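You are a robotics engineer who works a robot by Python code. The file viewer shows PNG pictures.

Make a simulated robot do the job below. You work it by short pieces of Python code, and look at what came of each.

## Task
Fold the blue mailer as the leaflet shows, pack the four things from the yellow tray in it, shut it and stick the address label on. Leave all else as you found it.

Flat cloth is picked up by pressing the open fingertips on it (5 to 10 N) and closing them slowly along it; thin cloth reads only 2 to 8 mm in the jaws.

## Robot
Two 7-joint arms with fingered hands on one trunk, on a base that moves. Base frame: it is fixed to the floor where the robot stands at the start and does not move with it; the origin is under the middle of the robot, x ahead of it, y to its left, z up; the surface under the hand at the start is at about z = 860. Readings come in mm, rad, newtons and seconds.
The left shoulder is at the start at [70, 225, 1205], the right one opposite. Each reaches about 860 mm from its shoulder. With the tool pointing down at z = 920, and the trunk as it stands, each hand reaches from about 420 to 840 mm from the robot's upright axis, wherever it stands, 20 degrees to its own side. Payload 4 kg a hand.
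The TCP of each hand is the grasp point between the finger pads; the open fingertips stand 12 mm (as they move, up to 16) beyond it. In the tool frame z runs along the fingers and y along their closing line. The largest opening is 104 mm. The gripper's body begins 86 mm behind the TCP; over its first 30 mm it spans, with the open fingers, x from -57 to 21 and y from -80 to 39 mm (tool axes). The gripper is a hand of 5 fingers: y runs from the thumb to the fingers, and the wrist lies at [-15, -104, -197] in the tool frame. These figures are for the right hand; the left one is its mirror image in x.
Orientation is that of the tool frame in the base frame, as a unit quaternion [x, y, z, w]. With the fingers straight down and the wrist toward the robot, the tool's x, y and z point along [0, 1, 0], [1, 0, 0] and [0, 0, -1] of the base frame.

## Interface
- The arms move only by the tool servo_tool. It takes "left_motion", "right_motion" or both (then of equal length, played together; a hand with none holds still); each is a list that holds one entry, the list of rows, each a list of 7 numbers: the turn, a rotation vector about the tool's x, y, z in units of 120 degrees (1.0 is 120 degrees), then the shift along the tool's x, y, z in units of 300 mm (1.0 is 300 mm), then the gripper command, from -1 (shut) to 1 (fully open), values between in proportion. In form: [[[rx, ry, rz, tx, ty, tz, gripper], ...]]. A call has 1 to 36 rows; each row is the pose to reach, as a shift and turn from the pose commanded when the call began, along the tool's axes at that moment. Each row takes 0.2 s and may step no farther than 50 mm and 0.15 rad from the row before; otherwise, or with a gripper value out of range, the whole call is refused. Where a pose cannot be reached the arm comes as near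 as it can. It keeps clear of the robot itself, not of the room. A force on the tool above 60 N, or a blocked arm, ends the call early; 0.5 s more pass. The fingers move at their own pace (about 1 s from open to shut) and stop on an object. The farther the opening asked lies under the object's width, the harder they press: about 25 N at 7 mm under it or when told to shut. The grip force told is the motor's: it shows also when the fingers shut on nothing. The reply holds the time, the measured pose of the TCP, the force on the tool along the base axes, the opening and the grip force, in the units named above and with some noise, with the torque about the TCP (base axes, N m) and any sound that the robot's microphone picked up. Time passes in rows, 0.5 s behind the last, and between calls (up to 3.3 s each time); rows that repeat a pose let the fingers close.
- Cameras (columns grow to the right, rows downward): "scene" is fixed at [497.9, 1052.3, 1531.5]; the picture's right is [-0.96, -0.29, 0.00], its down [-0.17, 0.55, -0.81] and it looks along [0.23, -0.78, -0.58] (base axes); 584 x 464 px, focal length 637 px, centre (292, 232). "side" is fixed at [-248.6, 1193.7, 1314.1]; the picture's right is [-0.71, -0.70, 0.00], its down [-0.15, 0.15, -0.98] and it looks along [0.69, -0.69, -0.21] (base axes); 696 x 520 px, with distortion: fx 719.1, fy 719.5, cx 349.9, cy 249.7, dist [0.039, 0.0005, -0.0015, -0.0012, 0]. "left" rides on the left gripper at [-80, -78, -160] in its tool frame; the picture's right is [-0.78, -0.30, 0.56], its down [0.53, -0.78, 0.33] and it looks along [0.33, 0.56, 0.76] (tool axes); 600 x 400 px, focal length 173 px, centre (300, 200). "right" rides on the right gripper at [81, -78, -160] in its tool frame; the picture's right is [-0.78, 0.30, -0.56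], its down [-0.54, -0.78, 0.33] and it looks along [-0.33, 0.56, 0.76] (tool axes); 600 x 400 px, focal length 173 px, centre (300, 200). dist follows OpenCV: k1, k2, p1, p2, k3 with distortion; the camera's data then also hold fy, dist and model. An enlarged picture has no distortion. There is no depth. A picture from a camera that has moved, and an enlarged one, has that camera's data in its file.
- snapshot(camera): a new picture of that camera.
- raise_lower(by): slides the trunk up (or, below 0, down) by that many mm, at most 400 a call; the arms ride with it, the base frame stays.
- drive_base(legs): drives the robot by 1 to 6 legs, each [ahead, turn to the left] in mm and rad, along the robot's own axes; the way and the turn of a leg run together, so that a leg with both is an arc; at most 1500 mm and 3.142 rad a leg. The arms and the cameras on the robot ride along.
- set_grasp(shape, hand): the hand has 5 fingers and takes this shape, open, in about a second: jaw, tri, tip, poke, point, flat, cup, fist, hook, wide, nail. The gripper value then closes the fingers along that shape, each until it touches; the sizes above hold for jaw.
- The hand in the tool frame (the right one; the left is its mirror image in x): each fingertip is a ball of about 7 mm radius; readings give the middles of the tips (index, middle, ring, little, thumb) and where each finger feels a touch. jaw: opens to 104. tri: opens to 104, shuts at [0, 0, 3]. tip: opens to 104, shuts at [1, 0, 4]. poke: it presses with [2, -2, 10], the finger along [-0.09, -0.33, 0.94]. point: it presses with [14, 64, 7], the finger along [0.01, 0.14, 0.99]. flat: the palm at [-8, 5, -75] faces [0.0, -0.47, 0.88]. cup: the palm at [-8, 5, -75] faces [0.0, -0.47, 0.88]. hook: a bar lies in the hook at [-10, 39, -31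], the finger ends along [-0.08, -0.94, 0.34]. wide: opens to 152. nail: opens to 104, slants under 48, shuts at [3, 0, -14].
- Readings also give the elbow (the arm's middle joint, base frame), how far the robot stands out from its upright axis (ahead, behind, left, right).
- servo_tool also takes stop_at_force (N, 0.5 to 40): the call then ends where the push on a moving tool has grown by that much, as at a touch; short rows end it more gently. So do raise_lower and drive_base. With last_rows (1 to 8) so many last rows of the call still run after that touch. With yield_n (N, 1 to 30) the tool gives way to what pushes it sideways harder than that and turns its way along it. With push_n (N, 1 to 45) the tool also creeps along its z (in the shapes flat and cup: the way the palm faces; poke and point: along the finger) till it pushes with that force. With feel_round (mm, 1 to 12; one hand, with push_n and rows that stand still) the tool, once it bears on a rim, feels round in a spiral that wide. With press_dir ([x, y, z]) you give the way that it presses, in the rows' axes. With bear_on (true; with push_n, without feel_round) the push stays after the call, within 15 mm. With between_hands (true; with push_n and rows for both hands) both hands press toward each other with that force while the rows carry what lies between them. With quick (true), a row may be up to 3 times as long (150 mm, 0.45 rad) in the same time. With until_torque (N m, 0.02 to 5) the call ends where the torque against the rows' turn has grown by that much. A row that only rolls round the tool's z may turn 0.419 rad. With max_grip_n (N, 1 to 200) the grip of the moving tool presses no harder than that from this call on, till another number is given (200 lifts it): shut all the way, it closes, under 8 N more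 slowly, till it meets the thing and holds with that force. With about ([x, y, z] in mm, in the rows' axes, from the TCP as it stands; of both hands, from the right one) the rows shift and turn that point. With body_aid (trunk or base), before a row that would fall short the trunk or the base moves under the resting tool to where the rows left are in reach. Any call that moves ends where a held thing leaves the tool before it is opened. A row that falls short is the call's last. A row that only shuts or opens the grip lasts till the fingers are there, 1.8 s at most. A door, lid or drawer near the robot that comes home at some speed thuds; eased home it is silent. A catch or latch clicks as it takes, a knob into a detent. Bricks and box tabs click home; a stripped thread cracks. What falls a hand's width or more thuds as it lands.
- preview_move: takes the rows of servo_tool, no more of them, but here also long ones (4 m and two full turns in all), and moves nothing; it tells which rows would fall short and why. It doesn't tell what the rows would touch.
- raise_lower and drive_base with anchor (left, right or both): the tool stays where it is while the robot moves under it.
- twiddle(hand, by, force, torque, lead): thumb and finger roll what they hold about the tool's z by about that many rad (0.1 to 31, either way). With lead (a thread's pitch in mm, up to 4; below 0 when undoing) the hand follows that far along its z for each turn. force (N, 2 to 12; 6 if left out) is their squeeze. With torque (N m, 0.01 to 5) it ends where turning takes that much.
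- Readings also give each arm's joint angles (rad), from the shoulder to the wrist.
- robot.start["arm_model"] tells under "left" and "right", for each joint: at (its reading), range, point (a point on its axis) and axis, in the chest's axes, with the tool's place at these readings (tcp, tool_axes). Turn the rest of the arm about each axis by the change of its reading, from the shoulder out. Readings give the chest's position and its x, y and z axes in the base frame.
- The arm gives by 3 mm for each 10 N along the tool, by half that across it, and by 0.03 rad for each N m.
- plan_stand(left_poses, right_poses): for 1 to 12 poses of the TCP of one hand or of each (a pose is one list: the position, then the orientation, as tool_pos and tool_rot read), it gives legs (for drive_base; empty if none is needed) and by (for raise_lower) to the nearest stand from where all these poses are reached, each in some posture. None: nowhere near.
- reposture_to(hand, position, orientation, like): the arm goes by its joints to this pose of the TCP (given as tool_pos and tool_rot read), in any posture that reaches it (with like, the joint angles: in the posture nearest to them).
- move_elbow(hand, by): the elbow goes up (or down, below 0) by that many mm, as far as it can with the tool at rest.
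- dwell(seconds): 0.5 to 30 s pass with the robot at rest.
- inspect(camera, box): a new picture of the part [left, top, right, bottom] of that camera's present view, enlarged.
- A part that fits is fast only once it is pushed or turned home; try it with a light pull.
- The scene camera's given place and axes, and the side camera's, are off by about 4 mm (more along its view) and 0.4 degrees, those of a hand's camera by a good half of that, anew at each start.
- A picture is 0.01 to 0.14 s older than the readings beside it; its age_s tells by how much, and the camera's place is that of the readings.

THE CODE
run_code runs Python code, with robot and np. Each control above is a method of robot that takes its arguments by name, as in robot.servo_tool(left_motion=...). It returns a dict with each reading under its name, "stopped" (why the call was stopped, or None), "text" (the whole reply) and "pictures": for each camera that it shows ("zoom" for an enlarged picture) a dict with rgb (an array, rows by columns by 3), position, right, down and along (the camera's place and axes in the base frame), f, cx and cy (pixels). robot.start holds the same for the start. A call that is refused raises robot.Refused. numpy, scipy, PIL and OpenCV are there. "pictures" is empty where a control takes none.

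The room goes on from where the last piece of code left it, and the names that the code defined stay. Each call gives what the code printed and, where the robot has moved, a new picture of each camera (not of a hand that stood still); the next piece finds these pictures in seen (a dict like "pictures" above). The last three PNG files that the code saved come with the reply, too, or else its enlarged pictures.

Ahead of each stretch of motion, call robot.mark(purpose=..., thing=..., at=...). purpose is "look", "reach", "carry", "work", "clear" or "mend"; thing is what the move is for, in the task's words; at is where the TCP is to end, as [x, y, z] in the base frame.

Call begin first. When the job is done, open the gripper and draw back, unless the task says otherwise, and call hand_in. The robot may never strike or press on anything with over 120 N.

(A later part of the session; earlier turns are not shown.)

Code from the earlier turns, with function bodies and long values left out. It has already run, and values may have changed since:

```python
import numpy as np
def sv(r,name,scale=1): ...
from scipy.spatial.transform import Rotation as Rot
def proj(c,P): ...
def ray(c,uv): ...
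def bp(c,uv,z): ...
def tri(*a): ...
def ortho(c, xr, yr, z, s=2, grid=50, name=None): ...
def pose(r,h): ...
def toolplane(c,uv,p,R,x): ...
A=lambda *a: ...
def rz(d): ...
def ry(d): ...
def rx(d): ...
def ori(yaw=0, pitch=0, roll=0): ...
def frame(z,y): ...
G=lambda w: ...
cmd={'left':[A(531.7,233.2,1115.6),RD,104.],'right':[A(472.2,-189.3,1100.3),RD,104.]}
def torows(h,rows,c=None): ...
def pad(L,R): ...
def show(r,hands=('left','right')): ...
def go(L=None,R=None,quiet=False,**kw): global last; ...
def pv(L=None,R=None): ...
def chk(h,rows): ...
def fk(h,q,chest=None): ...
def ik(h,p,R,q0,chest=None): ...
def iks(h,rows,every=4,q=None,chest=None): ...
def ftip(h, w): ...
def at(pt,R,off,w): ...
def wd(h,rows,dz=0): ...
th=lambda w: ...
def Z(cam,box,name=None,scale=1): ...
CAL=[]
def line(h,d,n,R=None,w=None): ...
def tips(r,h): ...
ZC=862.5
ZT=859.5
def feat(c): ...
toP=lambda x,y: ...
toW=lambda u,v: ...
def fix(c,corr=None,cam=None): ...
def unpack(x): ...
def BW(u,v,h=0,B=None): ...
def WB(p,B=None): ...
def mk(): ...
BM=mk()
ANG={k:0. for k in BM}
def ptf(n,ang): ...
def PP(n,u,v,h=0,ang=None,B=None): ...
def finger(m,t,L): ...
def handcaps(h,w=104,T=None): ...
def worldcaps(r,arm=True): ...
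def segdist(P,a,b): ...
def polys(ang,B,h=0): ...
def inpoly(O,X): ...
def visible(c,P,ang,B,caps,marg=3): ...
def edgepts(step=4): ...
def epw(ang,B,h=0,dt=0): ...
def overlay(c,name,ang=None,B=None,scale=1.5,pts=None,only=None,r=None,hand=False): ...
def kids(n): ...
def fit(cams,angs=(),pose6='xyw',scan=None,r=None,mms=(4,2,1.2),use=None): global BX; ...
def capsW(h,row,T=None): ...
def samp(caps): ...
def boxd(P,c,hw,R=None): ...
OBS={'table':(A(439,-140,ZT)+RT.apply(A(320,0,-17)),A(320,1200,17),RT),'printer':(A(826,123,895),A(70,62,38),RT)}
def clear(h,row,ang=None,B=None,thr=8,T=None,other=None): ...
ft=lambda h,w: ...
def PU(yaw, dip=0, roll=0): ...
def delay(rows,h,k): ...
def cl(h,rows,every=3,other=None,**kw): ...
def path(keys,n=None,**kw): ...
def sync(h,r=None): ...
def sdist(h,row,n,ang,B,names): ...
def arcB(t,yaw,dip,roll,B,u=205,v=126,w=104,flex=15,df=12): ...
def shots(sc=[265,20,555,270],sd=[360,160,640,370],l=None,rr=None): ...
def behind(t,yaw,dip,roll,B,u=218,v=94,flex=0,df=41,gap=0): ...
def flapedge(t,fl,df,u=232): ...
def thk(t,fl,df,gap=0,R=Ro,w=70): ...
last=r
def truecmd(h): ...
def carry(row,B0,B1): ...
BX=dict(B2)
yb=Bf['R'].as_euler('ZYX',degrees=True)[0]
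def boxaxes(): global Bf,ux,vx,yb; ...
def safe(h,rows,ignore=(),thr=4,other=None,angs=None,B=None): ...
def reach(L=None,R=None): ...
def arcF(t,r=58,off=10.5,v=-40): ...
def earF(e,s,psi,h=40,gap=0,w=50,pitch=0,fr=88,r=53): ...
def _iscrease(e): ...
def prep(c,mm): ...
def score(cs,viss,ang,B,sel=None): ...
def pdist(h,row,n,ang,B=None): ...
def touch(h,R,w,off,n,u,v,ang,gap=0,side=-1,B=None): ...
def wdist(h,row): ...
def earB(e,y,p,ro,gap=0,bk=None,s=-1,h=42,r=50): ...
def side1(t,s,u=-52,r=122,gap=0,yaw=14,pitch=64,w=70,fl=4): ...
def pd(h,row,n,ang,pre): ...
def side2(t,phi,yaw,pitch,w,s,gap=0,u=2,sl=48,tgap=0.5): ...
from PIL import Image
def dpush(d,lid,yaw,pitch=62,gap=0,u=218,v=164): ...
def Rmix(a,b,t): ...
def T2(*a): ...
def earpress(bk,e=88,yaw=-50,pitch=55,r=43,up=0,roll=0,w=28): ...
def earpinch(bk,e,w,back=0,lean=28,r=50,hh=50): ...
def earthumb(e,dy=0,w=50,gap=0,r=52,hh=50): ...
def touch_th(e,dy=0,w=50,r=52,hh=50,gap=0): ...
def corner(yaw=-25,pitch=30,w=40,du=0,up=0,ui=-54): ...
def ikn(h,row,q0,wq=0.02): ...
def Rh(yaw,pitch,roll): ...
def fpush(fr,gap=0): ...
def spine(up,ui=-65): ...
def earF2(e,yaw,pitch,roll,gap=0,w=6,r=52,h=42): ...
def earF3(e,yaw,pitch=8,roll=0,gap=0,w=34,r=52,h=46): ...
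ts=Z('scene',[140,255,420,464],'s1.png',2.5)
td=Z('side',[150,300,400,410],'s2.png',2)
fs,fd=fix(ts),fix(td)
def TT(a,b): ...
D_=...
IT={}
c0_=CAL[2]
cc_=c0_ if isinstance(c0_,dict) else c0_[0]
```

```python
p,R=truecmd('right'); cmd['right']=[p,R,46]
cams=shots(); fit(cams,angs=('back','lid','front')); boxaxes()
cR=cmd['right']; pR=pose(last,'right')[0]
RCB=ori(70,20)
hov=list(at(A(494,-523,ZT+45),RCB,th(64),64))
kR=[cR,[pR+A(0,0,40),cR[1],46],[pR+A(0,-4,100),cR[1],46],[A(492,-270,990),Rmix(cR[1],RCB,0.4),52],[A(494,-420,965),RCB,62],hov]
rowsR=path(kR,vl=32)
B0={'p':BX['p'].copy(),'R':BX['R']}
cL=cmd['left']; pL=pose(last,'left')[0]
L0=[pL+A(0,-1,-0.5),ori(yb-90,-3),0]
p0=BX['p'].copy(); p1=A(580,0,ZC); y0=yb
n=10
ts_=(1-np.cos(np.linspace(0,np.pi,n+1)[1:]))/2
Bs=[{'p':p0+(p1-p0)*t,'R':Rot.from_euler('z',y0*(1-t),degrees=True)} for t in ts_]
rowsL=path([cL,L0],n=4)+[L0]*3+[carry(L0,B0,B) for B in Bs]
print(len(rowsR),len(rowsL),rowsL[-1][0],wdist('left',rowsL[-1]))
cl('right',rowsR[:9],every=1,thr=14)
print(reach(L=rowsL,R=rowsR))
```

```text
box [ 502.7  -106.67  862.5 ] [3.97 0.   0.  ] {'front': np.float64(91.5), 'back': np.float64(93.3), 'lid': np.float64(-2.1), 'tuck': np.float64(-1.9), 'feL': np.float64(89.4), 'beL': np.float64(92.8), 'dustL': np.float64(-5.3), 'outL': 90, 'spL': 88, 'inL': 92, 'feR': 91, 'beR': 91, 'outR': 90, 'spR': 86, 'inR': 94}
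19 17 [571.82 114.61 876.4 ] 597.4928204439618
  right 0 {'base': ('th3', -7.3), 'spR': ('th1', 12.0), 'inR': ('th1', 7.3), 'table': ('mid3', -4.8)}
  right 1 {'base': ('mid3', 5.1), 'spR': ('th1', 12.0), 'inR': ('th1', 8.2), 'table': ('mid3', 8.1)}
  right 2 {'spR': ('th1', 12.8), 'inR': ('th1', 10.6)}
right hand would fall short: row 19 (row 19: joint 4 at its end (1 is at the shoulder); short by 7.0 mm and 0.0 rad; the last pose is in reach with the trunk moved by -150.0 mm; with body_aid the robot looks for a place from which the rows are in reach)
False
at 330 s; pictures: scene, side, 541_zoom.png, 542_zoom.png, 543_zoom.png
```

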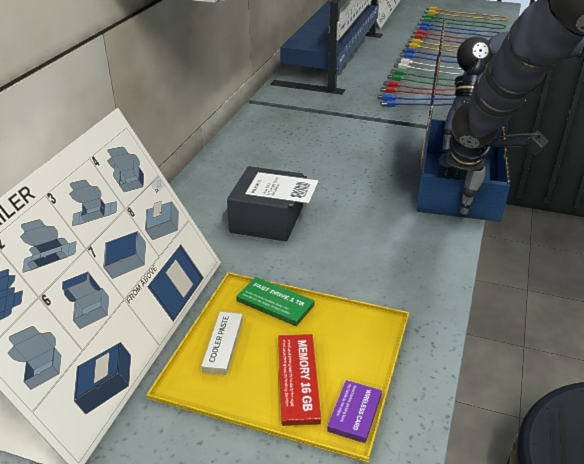

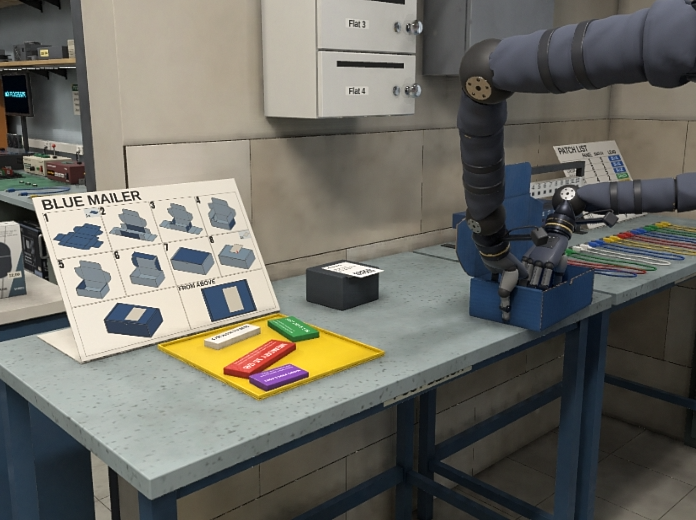

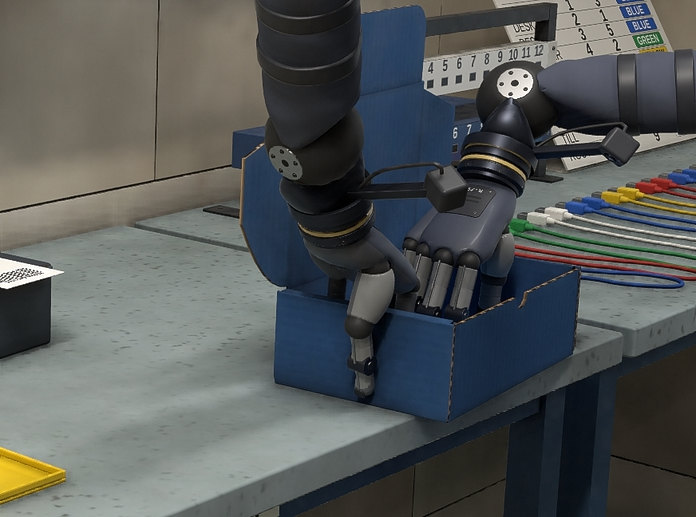

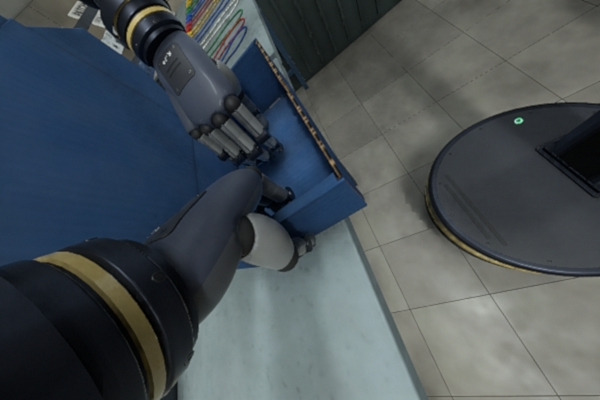

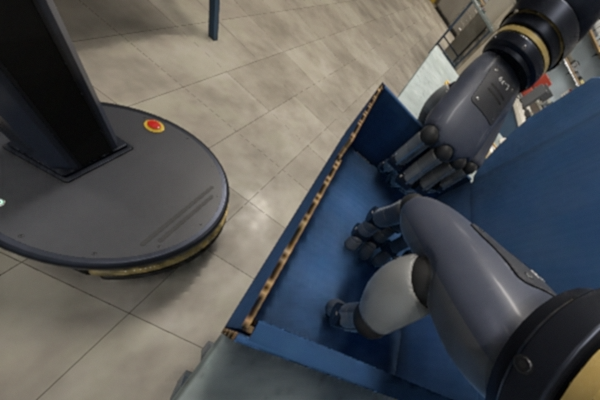

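```python
import inspect as _i
print(BX, ANG, BM)
print(cmd)
print(last['text'])
cams=shots()
```

```text
{'p': array([ 502.7 , -106.67,  862.5 ]), 'R': Rotation.from_matrix(array([[ 1.  , -0.07,  0.  ],
                            [ 0.07,  1.  ,  0.  ],
                            [ 0.  ,  0.  ,  1.  ]]))} {'base': 0.0, 'front': np.float64(91.4632294620368), 'back': np.float64(93.28616209010964), 'lid': np.float64(-2.0514841078993995), 'tuck': np.float64(-1.9326941746178135), 'feL': np.float64(89.36611171513073), 'beL': np.float64(92.81093472553198), 'dustL': np.float64(-5.342226295615505), 'outL': 90, 'spL': 88, 'inL': 92, 'feR': 91, 'beR': 91, 'dustR': 0.0, 'outR': 90, 'spR': 86, 'inR': 94} {'base': (None, None, None, [(-77, -119.5), (77, -119.5), (77, 119.5), (-77, 119.5)]), 'front': ('base', (-77, 0), (0, 1, 0), [(-77, -119), (-153, -119), (-153, -10), (-143, 0), (-153, 10), (-153, 119), (-77, 119)]), 'back': ('base', (77, 0), (0, -1, 0), [(77, -119), (154, -119), (154, 119), (77, 119)]), 'lid': ('back', (154, 0), (0, -1, 0), [(154, -110), (303, -110), (303, 110), (154, 110)]), 'tuck': ('lid', (303, 0), (0, -1, 0), [(303, -105), (355, -105), (368, -99), (373, -87), (373, 87), (368, 99), (355, 105), (303, 105)]), 'feL': ('front', (0, 118), (1, 0, 0), [(-79, 118), (-79, 191), (-137, 191), (-149, 168), (-151, 118)]), 'beL': ('back', (0, 118), (1, 0, 0), [(79, 118), (79, 191), (137, 191), (149, 168), (151, 118)]), 'dustL': ('lid', (0, 110), (1, 0, 0), [(156, 110), (159, 126), (170, 143), (192, 161), (219, 177), (273, 177), (297, 110)]), 'outL': ('base', (0, 119.5), (1, 0, 0), [(-78, 119.5), (-78, 198.5), (78, 198.5), (78, 119.5)]), 'spL': ('outL', (0, 198.5), (1, 0, 0), [(-74, 198.5), (-74, 205.5), (74, 205.5), (74, 198.5)]), 'inL': ('spL', (0, 205.5), (1, 0, 0), [(-74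, 205.5), (-71, 281), (71, 281), (74, 205.5)]), 'feR': ('front', (0, -118), (-1, 0, 0), [(-79, -118), (-79, -191), (-137, -191), (-149, -168), (-151, -118)]), 'beR': ('back', (0, -118), (-1, 0, 0), [(79, -118), (79, -191), (137, -191), (149, -168), (151, -118)]), 'dustR': ('lid', (0, -110), (-1, 0, 0), [(156, -110), (159, -126), (170, -143), (192, -161), (219, -177), (273, -177), (297, -110)]), 'outR': ('base', (0, -119.5), (-1, 0, 0), [(-78, -119.5), (-78, -198.5), (78, -198.5), (78, -119.5)]), 'spR': ('outR', (0, -198.5), (-1, 0, 0), [(-74, -198.5), (-74, -205.5), (74, -205.5), (74, -198.5)]), 'inR': ('spR', (0, -205.5), (-1, 0, 0), [(-74, -205.5), (-71, -281), (71, -281), (74, -205.5)])}
{'left': [array([487.  ,   8.32, 871.09]), Rotation.from_matrix(array([[ 1.  ,  0.07, -0.01],
                            [ 0.07, -0.99,  0.12],
                            [-0.  , -0.12, -0.99]])), 0], 'right': [array([ 492.92, -158.56,  861.54]), Rotation.from_matrix(array([[-1.  , -0.06, -0.02],
                            [-0.06,  1.  ,  0.01],
                            [ 0.02,  0.01, -1.  ]])), 46]}
time_s: 330.1
left_tool_pos: [486.6, 8.1, 876.9]
left_tool_rot: [0.998, 0.038, 0.002, -0.059]
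left_force: [-0.8, 5.0, 15.7]
left_mean force: [-1.56, 4.17, 15.5]
left_torque: [-0.05, 0.05, -0.02]
left_gripper_width: 10.1
left_grasp_force: 25.3
left_shape: jaw
left_fingertips: [[-7.2, 7.9, 1.9], [10.3, 9.2, 0.7], [27.1, 10.2, -0.9], [43.3, 10.0, -12.2], [-0.9, -10.0, 2.0]]
left_touch: [[-5.9, 3.7, 2.6], [9.8, 3.8, 2.3], [27.7, 4.4, -0.6], -, [-1.2, -5.3, 0.6]]
left_joint angles: [1.518, 0.086, -2.559, 1.309, -0.229, 0.225, 1.758]
left_elbow: [399.4, 241.1, 1335.8]
right_tool_pos: [494.8, -156.3, 874.8]
right_tool_rot: [-0.032, 0.999, 0.0, 0.002]
right_force: [-0.3, 1.3, 22.7]
right_mean force: [0.25, 0.28, 21.76]
right_still pressing with: 22
right_torque: [-0.2, 0.03, 0.01]
right_gripper_width: 47.4
right_grasp_force: 0.0
right_shape: jaw
right_fingertips: [[5.9, 30.9, 3.5], [-10.7, 31.7, 4.7], [-27.0, 29.8, 0.0], [-41.9, 32.9, -12.0], [-1.4, -31.8, 2.1]]
right_touch: [[10.3, 32.8, 11.9], [-7.7, 30.5, 12.3], -, -, [2.7, -35.2, 12.4]]
right_joint angles: [0.538, 0.503, -0.719, 1.258, 1.347, -1.262, -1.36]
right_elbow: [233.4, -371.8, 1124.8]
left joints allow a turn about the tool's z of: [1.222, 0.0]
trunk travel left (down, up): [-862.0, 78.0]
robot x, y, heading: [4.0, 2.0, -0.001]
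stands out: [562.0, 270.0, 316.0, 450.0]
chest position: [-5.0, 2.5, 1368.7]
chest axes: [[1.0, 0.0, 0.0039], [0.0, 1.0, -0.0016], [-0.0039, 0.0016, 1.0]]
heard: click, click
at 330 s; pictures: 547_zoom.png, 548_zoom.png, 549_zoom.png
```

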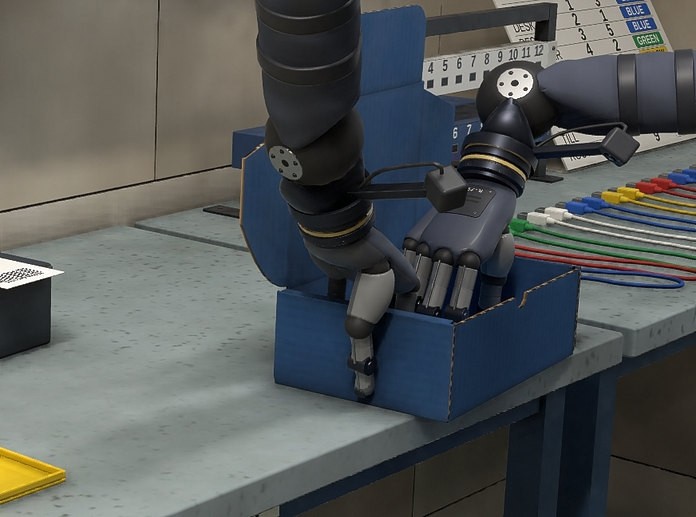

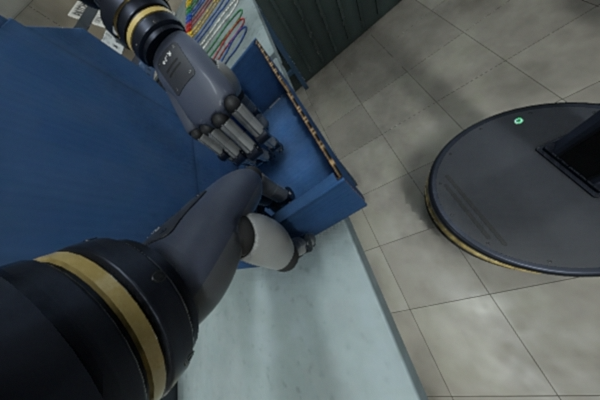

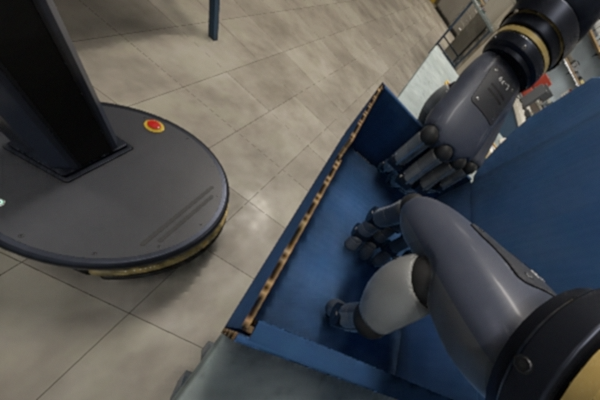

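```python
c=Z('scene',[0,0,584,464],'sc_full',2)
print(len(rowsL),len(rowsR))
for i,(a,b) in enumerate(zip(rowsL,rowsR)):
    print(i,np.round(a[0],1),a[2],np.round(b[0],1),b[2])
print(Bs[-1])
print(hov)
print(OBS)
print(robot.start['text'][:1500])
```

```text
Traceback (most recent call last):
  File "code143", line 1, in <module>
    c=Z('scene',[0,0,584,464],'sc_full',2)
  File "code11", line 7, in Z
    im.save(name)
    ~~~~~~~^^^^^^
ValueError: unknown file extension:
at 330 s; pictures: 550_zoom.png
```

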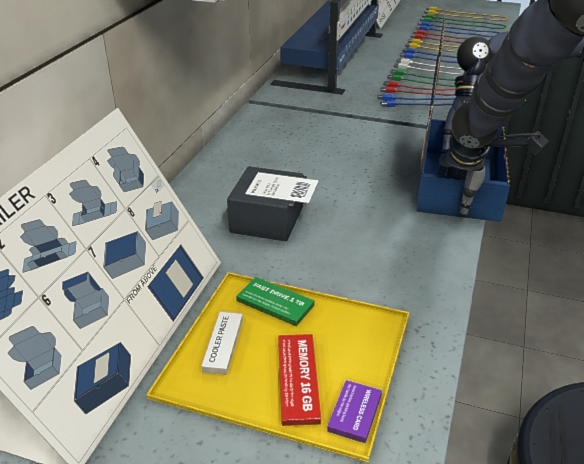

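```python
print(len(rowsL),len(rowsR))
for i,(a,b) in enumerate(zip(rowsL,rowsR)):
    print(i,np.round(a[0],1),a[2],np.round(b[0],1),b[2])
print(Bs[-1])
print(hov)
print(OBS)
c=Z('side',[160,245,280,335],'leaf.png',1)
c=Z('scene',[0,100,230,440],'leaf2.png',2)
```

```text
17 19
0 [486.9   8.1 872.1] 0.0 [ 493.1 -158.2  865.8] 46.0
1 [486.8   7.7 873.7] 0.0 [ 493.8 -157.3  878.7] 46.0
2 [486.7   7.3 875.4] 0.0 [ 494.6 -156.4  900.2] 46.0
3 [486.6   7.1 876.4] 0.0 [ 494.8 -156.6  930.8] 46.0
4 [486.6   7.1 876.4] 0 [ 494.8 -158.6  964.7] 46.0
5 [486.6   7.1 876.4] 0 [ 494.7 -164.3  978. ] 46.146747824554325
6 [486.6   7.1 876.4] 0 [ 493.9 -188.1  984. ] 47.369683184280845
7 [488.7   9.7 876.4] 0 [ 492.8 -223.7  988. ] 49.32762991819019
8 [494.7  17.4 876.4] 0 [ 492.1 -259.9  989.9] 51.405463987443405
9 [504.2  29.3 876.4] 0 [ 492.  -289.9  989.4] 53.28412704227445
10 [516.   44.3 876.4] 0 [ 492.2 -319.8  986.7] 55.444653475000365
11 [529.2  60.9 876.4] 0 [ 492.5 -349.7  982. ] 57.69230842526818
12 [542.4  77.5 876.4] 0 [ 493.  -378.9  975.9] 59.77136203715427
13 [554.2  92.5 876.4] 0 [ 493.6 -407.   968.7] 61.42608445473499
14 [563.7 104.4 876.4] 0 [ 494.9 -433.3  959.9] 62.49752984861713
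15 [569.7 112.  876.4] 0 [ 498.9 -457.6  945.5] 63.314430368695085
16 [571.8 114.6 876.4] 0 [ 503.1 -475.   932. ] 63.76818375464903
{'p': array([580. ,   0. , 862.5]), 'R': Rotation.from_matrix(array([[1., 0., 0.],
                            [0., 1., 0.],
                            [0., 0., 1.]]))}
[array([ 506.56, -488.48,  920.53]), Rotation.from_matrix(array([[-0.94,  0.32,  0.12],
                            [ 0.34,  0.88,  0.32],
                            [ 0.  ,  0.34, -0.94]])), 64]
{'table': (array([ 758.83, -150.33,  842.5 ]), array([ 320., 1200.,   17.]), Rotation.from_matrix(array([[ 1.  ,  0.03,  0.  ],
                            [-0.03,  1.  , -0.  ],
                            [-0.  ,  0.  ,  1.  ]]))), 'printer': (array([826., 123., 895.]), array([70., 62., 38.]), Rotation.from_matrix(array([[ 1.  ,  0.03,  0.  ],
                            [-0.03,  1.  , -0.  ],
                            [-0.  ,  0.  ,  1.  ]])))}
at 330 s; pictures: leaf.png, leaf2.png
```

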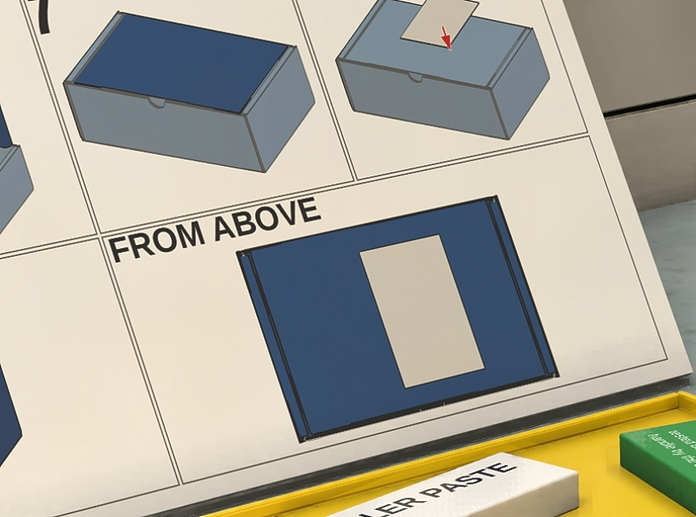

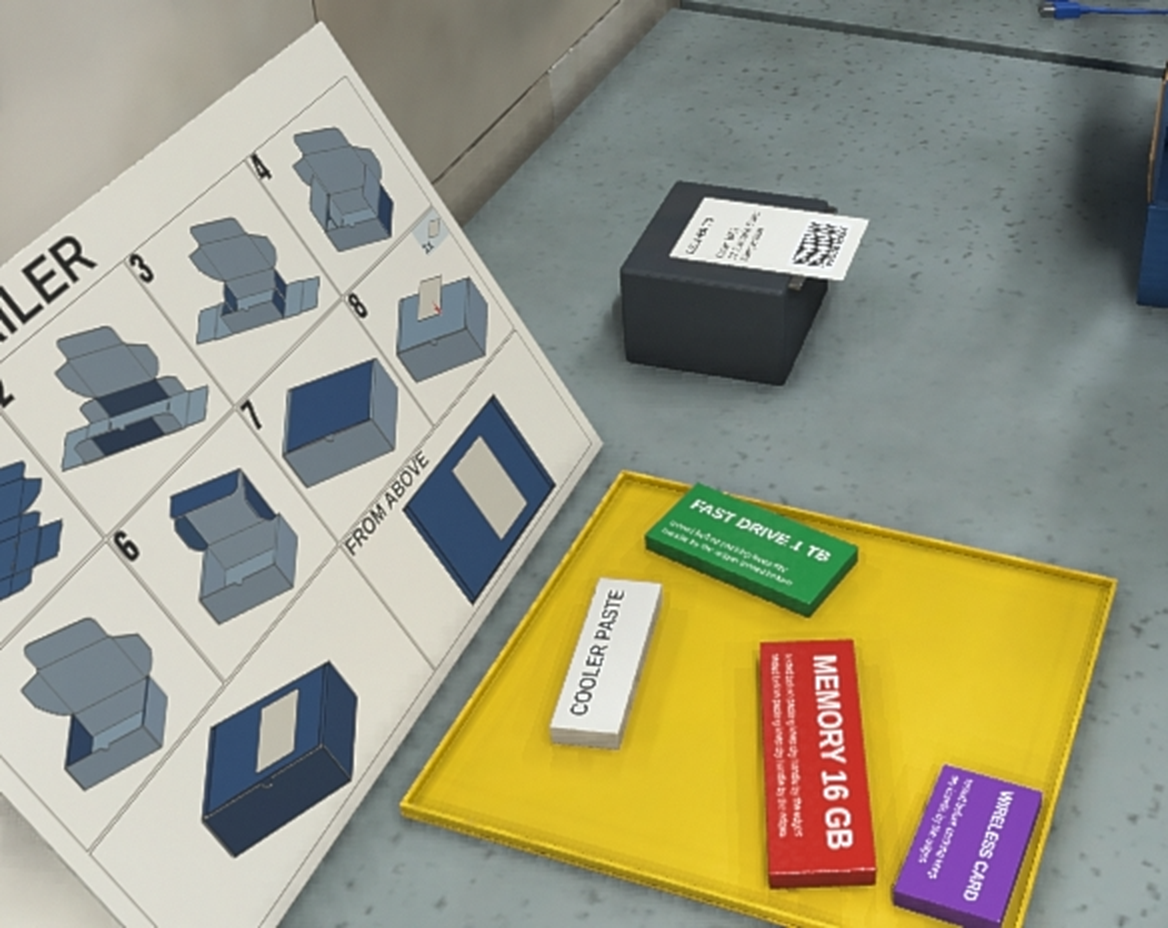

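```python
from PIL import Image
c=fix(Z('scene',[360,30,510,150]))
o1=ortho(c,(400,780),(-680,-380),ZT+3,2.2)
print(type(o1), type(CAL), len(CAL))
try:
    o0=ortho(CAL[2],(400,780),(-680,-380),ZT+3,2.2)
except Exception as e: print(e)
print(type(o0), getattr(o0,'size',None), getattr(o0,'shape',None))
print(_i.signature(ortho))
```

```text
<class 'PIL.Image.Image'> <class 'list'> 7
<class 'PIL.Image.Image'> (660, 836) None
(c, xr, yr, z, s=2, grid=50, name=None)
at 330 s; pictures: 553_zoom.png
```

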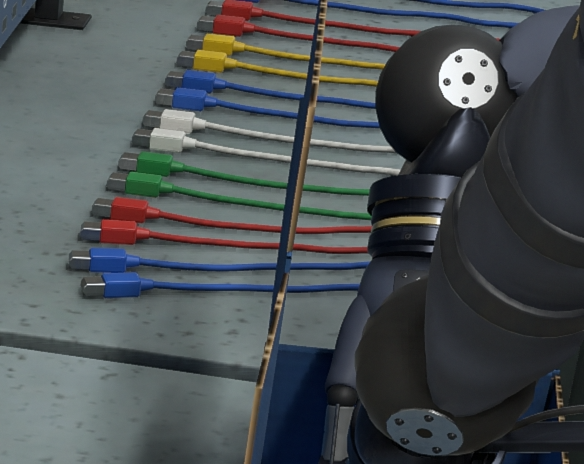

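```python
from scipy.spatial.transform import Rotation as Rot, Slerp
B0={'p':BX['p'].copy(),'R':BX['R']}
B1={'p':A(580,-25,ZC),'R':Rot.identity()}
unl=[list(r) for r in rowsL[:6]]
n=10
sl=Slerp([0,1],Rot.concatenate([B0['R'],B1['R']]))
Bs=[]
for i in range(1,n+1):
    t=i/n; s=t*t*(3-2*t)
    Bs.append({'p':B0['p']*(1-s)+B1['p']*s,'R':sl(s)})
rL=unl+[carry(unl[-1],B0,b) for b in Bs]
hov=list(at(A(492,-522,ZT+55),ori(15,22),th(50),50))
up=[rowsR[4][0].copy(),rowsR[4][1],46]
mid=[A(497,-300,992),ori(62,6),48]
rR=[list(r) for r in rowsR[:5]]+path([up,[A(495,-185,985),Rmix(up[1],mid[1],0.15),46],mid,hov],n=12)
while len(rL)<len(rR): rL.append(rL[-1])
for i,(a,b) in enumerate(zip(rL,rR)):
    print(i,np.round(a[0],1),a[2],np.round(b[0],1),round(b[2],1))
print(reach(L=rL,R=rR))
for i in range(4,len(rR)):
    Bi=B0 if i<6 else Bs[min(i-6,n-1)]
    print(i,clear('right',rR[i],None,Bi,14,None,rL[i]))
```

```text
0 [486.9   8.1 872.1] 0.0 [ 493.1 -158.2  865.8] 46.0
1 [486.8   7.7 873.7] 0.0 [ 493.8 -157.3  878.7] 46.0
2 [486.7   7.3 875.4] 0.0 [ 494.6 -156.4  900.2] 46.0
3 [486.6   7.1 876.4] 0.0 [ 494.8 -156.6  930.8] 46.0
4 [486.6   7.1 876.4] 0 [ 494.8 -158.6  964.7] 46.0
5 [486.6   7.1 876.4] 0 [ 494.8 -165.9  971.7] 46.0
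6 [489.    9.4 876.4] 0 [ 495.  -187.7  985.4] 46.0
7 [495.5  15.7 876.4] 0 [ 495.4 -220.   988.9] 46.3
8 [505.   25.  876.4] 0 [ 495.9 -252.6  991. ] 47.1
9 [516.6  36.2 876.4] 0 [ 496.6 -285.3  991.9] 47.8
10 [529.2  48.4 876.4] 0 [ 497.7 -318.4  991.4] 48.2
11 [541.8  60.6 876.4] 0 [ 499.7 -351.7  987.7] 48.6
12 [553.4  71.8 876.4] 0 [ 502.7 -385.1  980.6] 49.0
13 [563.   81.1 876.4] 0 [ 506.4 -418.6  970.6] 49.3
14 [569.4  87.3 876.4] 0 [ 510.9 -452.3  958. ] 49.6
15 [571.8  89.6 876.4] 0 [ 515.9 -485.3  943.5] 49.8
16 [571.8  89.6 876.4] 0 [ 519.4 -507.1  932.9] 50.0
17 [571.8  89.6 876.4] 0 [ 520.6 -514.3  929.2] 50.0
True
4 {}
5 {}
6 {}
7 {}
8 {}
9 {}
10 {}
11 {}
12 {}
13 {}
14 {}
15 {}
16 {}
17 {}
at 330 s; pictures: scene, side
```

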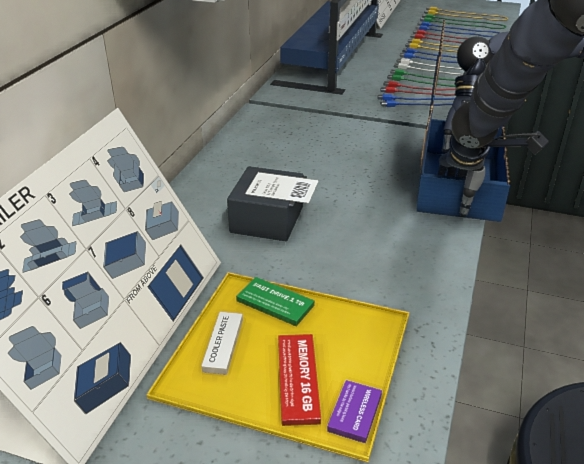

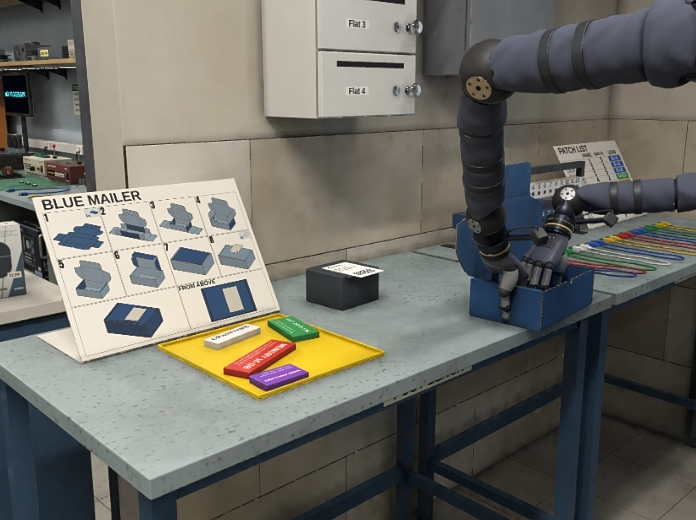

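```python
robot.mark(purpose='carry',thing='blue mailer',at=[572,90,876])
r=go(L=rL,R=rR)
BX['p']=Bs[-1]['p'].copy(); BX['R']=Bs[-1]['R']; boxaxes()
c=fix(Z('scene',[360,30,510,150]))
o1=ortho(c,(400,780),(-680,-380),ZT+3,2.2)
im=Image.new('RGB',(1320,836)); im.paste(o0,(0,0)); im.paste(o1,(660,0)); im.save('cmp.png')
```

```text
t 334.1 stopped: None
  left p [572.5  87.1 878. ] dp [ 0.68 -2.51  1.6 ] dR [-0.   0.2  0.3] F [-1.1, -0.2, 3.3] T [-0.1, -0.02, -0.06] w 9.9 gf 25.1 q [ 1.33  0.28 -2.23  0.91 -0.45  0.67  1.56]
  right p [ 522.  -514.1  933.9] dp [1.35 0.22 4.72] dR [-0.8 -0.8  0.5] F [-0.1, -0.6, 0.0] T [0.05, -0.02, -0.04] w 49.3 gf 0.1 q [-0.07  0.83  0.12  1.28  1.73 -0.63 -1.1 ]
   | left_touch: [[-3.8, 6.3, 2.9], [9.5, 4.9, 2.3], [26.8, 4.3, -1.0], -, [0.0, -3.5, 0.7]]
   | left joints allow a turn about the tool's z of: [0.524, -0.524]
   | right joints allow a turn about the tool's z of: [0.175, -2.094]
   | heard: click, click
at 334 s; pictures: scene, right, left, side, cmp.png
```

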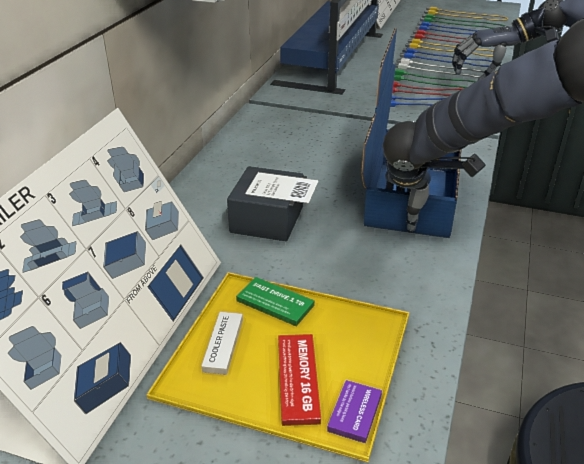

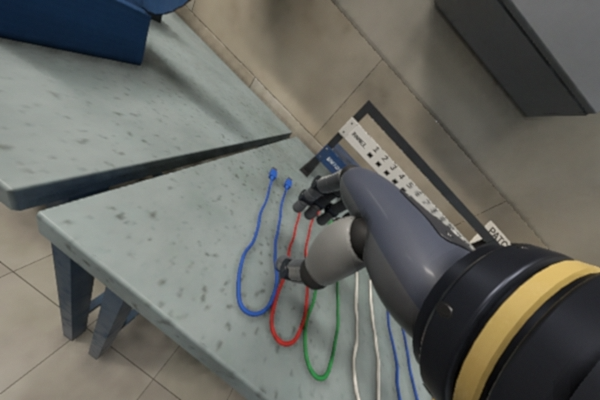

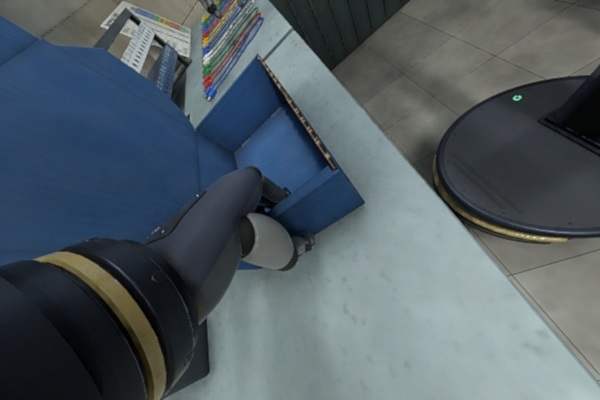

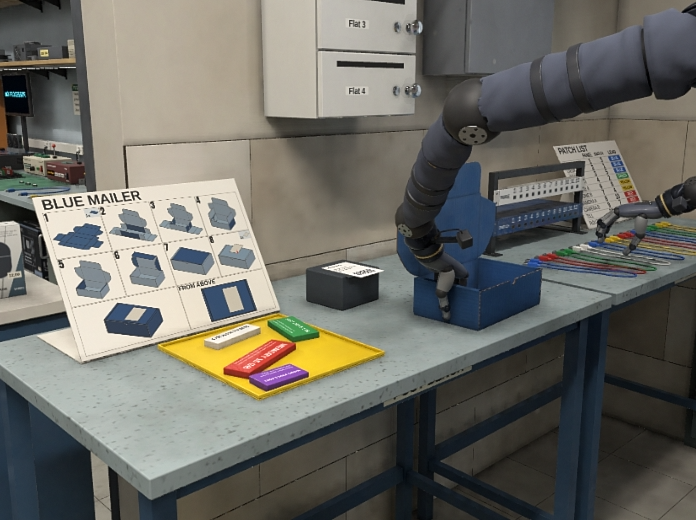

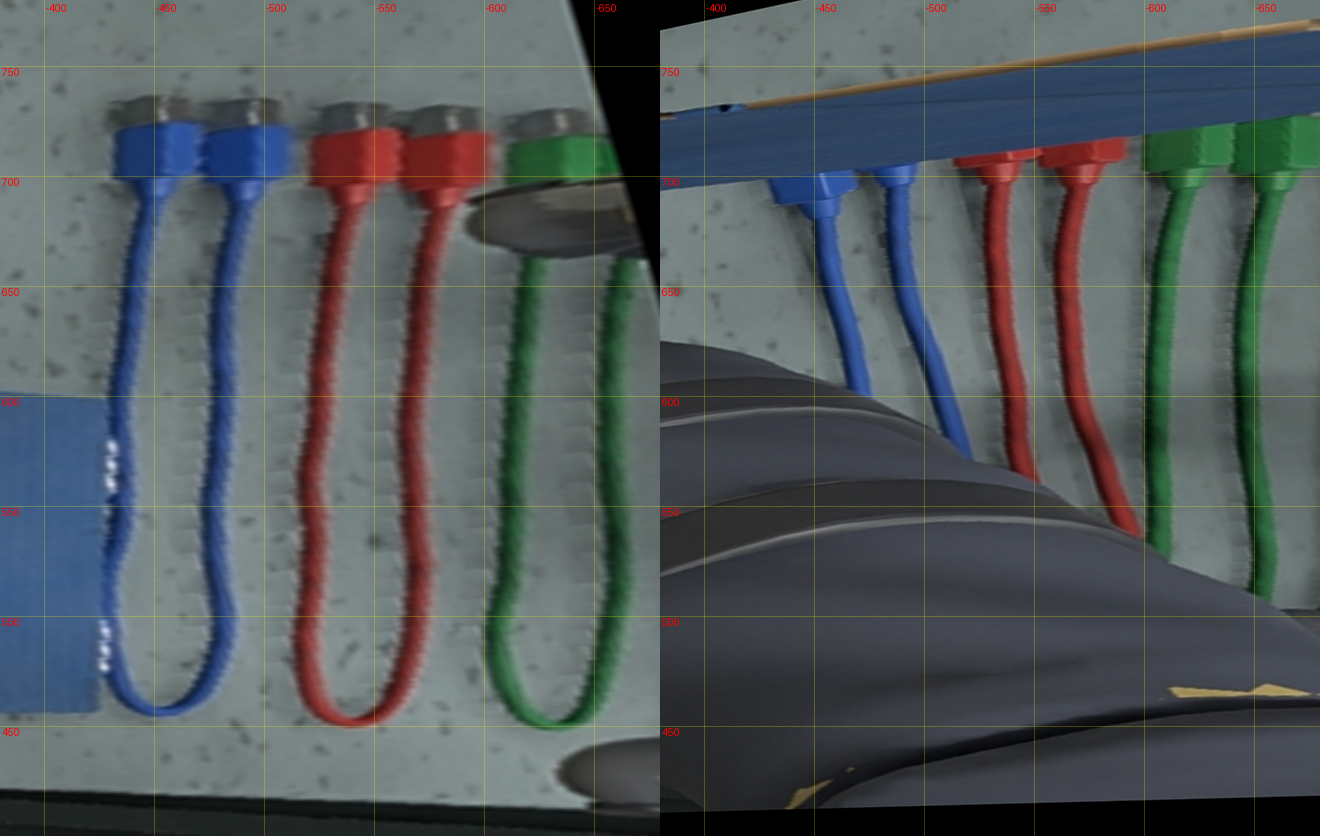

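```python
c=fix(Z('right',[200,150,380,400]))
o1=ortho(c,(400,780),(-680,-380),ZT+3,2.2)
o0=ortho(fix(CAL[2]),(400,780),(-680,-380),ZT+3,2.2)
im=Image.new('RGB',(1320,836)); im.paste(o0,(0,0)); im.paste(o1,(660,0)); im.save('cmp.png')
c1=Z('left',[180,40,380,260],'l1.png',2)
c2=Z('side',[400,230,560,345],'s1.png',1.5)
```

```text
at 334 s; pictures: cmp.png, l1.png, s1.png
```

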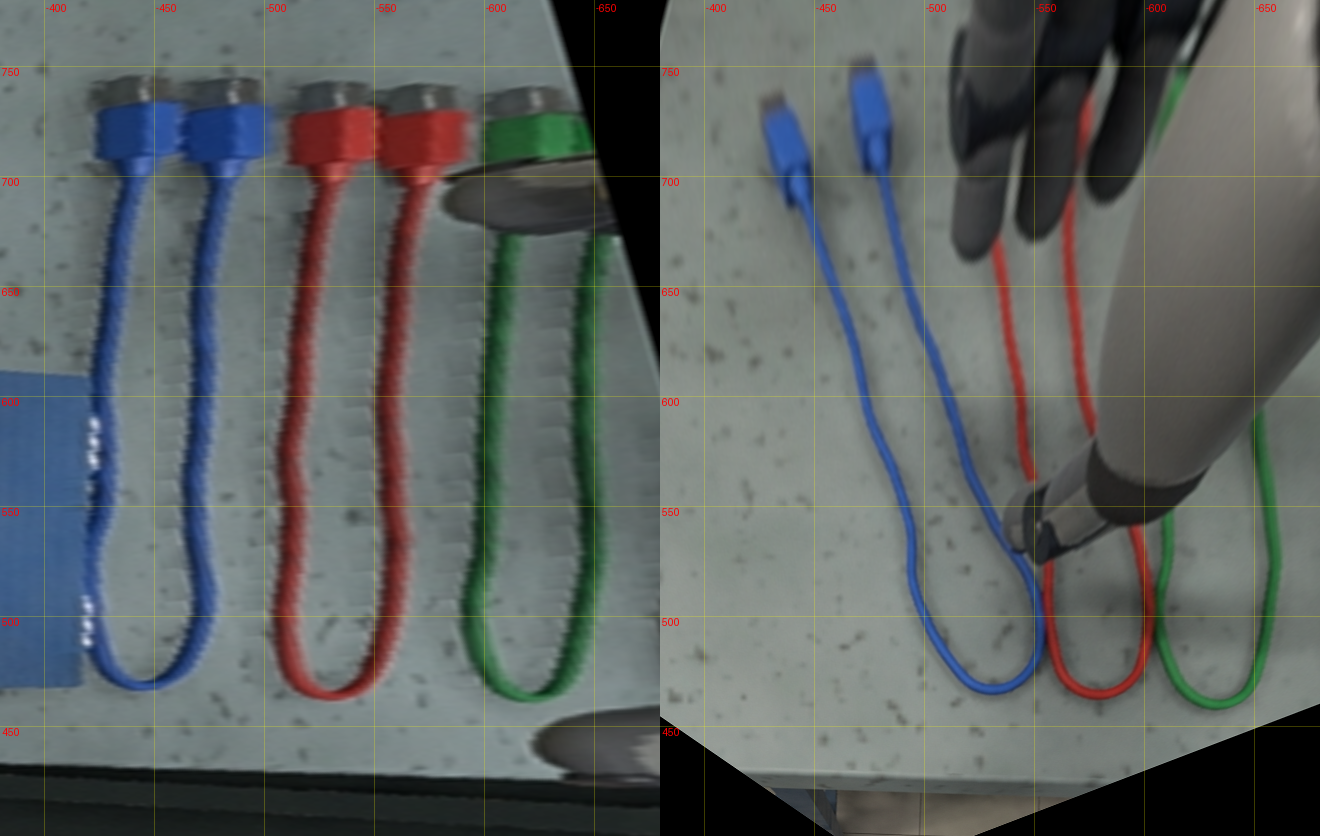

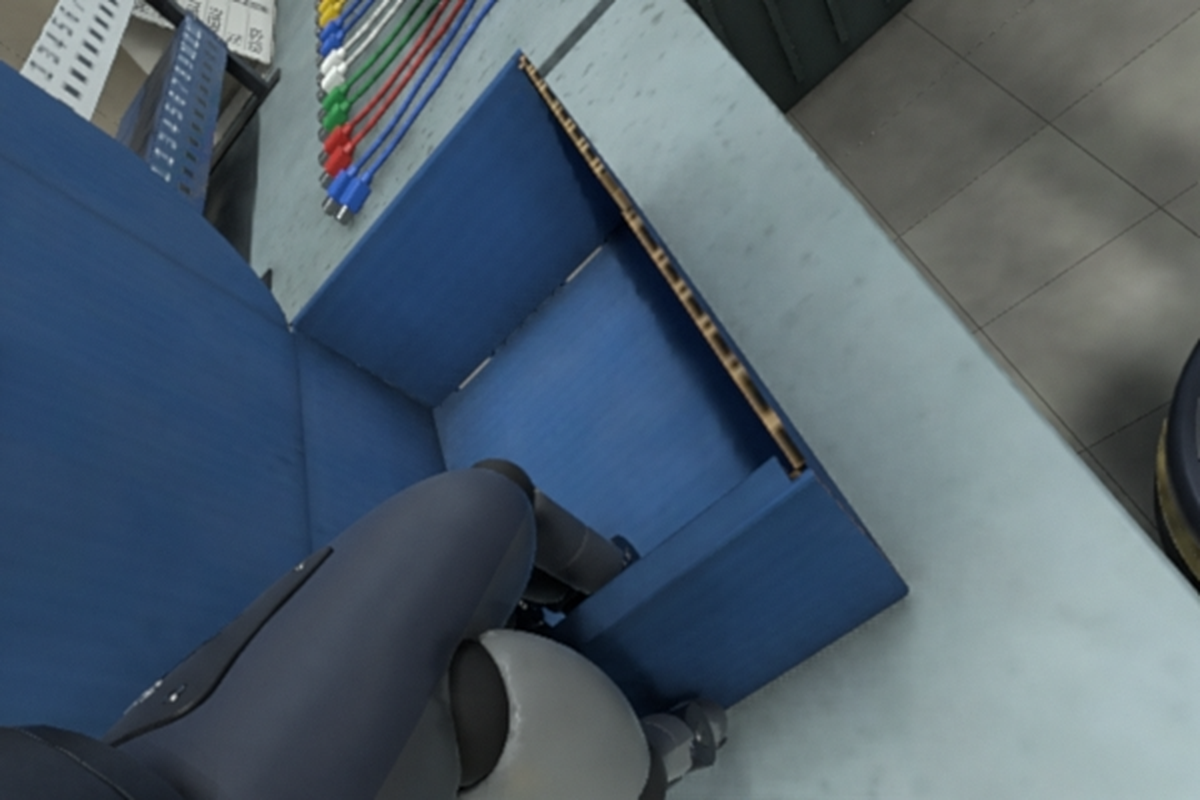

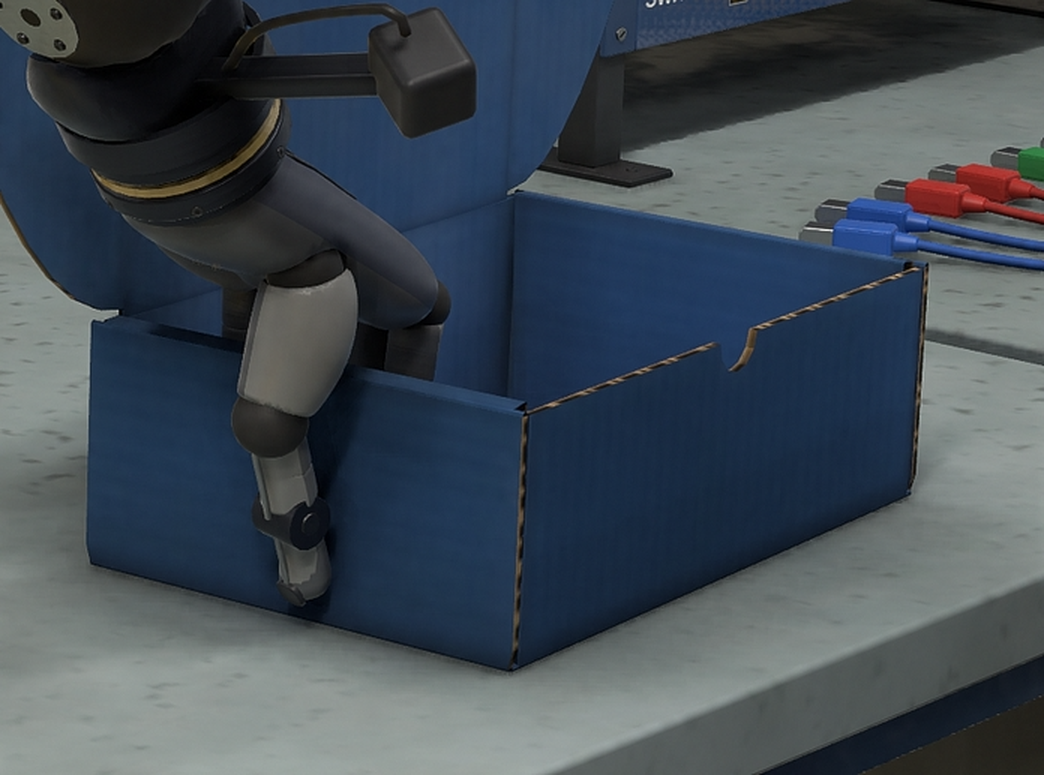

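```python
robot.mark(purpose='clear',thing='blue mailer',at=[572,90,878])
p,R,w=cmd['left']
rows=[[p+A(0,0,0.5),R,14],[p+A(0,-1,1),R,24],[p+A(0,-1,2),R,34],[p+A(0,-1,3),R,40]]
r=go(L=rows)
c1=Z('left',[200,120,380,280],'l1.png',2)
c2=Z('side',[400,230,560,345],'s1.png',1.5)
```

```text
t 336.5 stopped: None
  left p [571.4  89.1 880. ] dp [-0.42  0.49  0.6 ] dR [0.1 0.1 0.5] F [-0.3, -0.8, 0.1] T [0.01, -0.01, -0.01] w 39.2 gf 0.0 q [ 1.34  0.28 -2.24  0.92 -0.45  0.67  1.57]
  right p [ 522.5 -513.8  933.8] dp [1.85 0.52 4.62] dR [-0.8 -0.6  0.4] F [0.5, -0.4, -0.1] T [-0.01, -0.02, 0.02] w 49.3 gf 0.0 q [-0.07  0.83  0.12  1.28  1.73 -0.62 -1.1 ]
   | left joints allow a turn about the tool's z of: [0.524, -0.524]
at 337 s; pictures: scene, left, side, l1.png, s1.png
```

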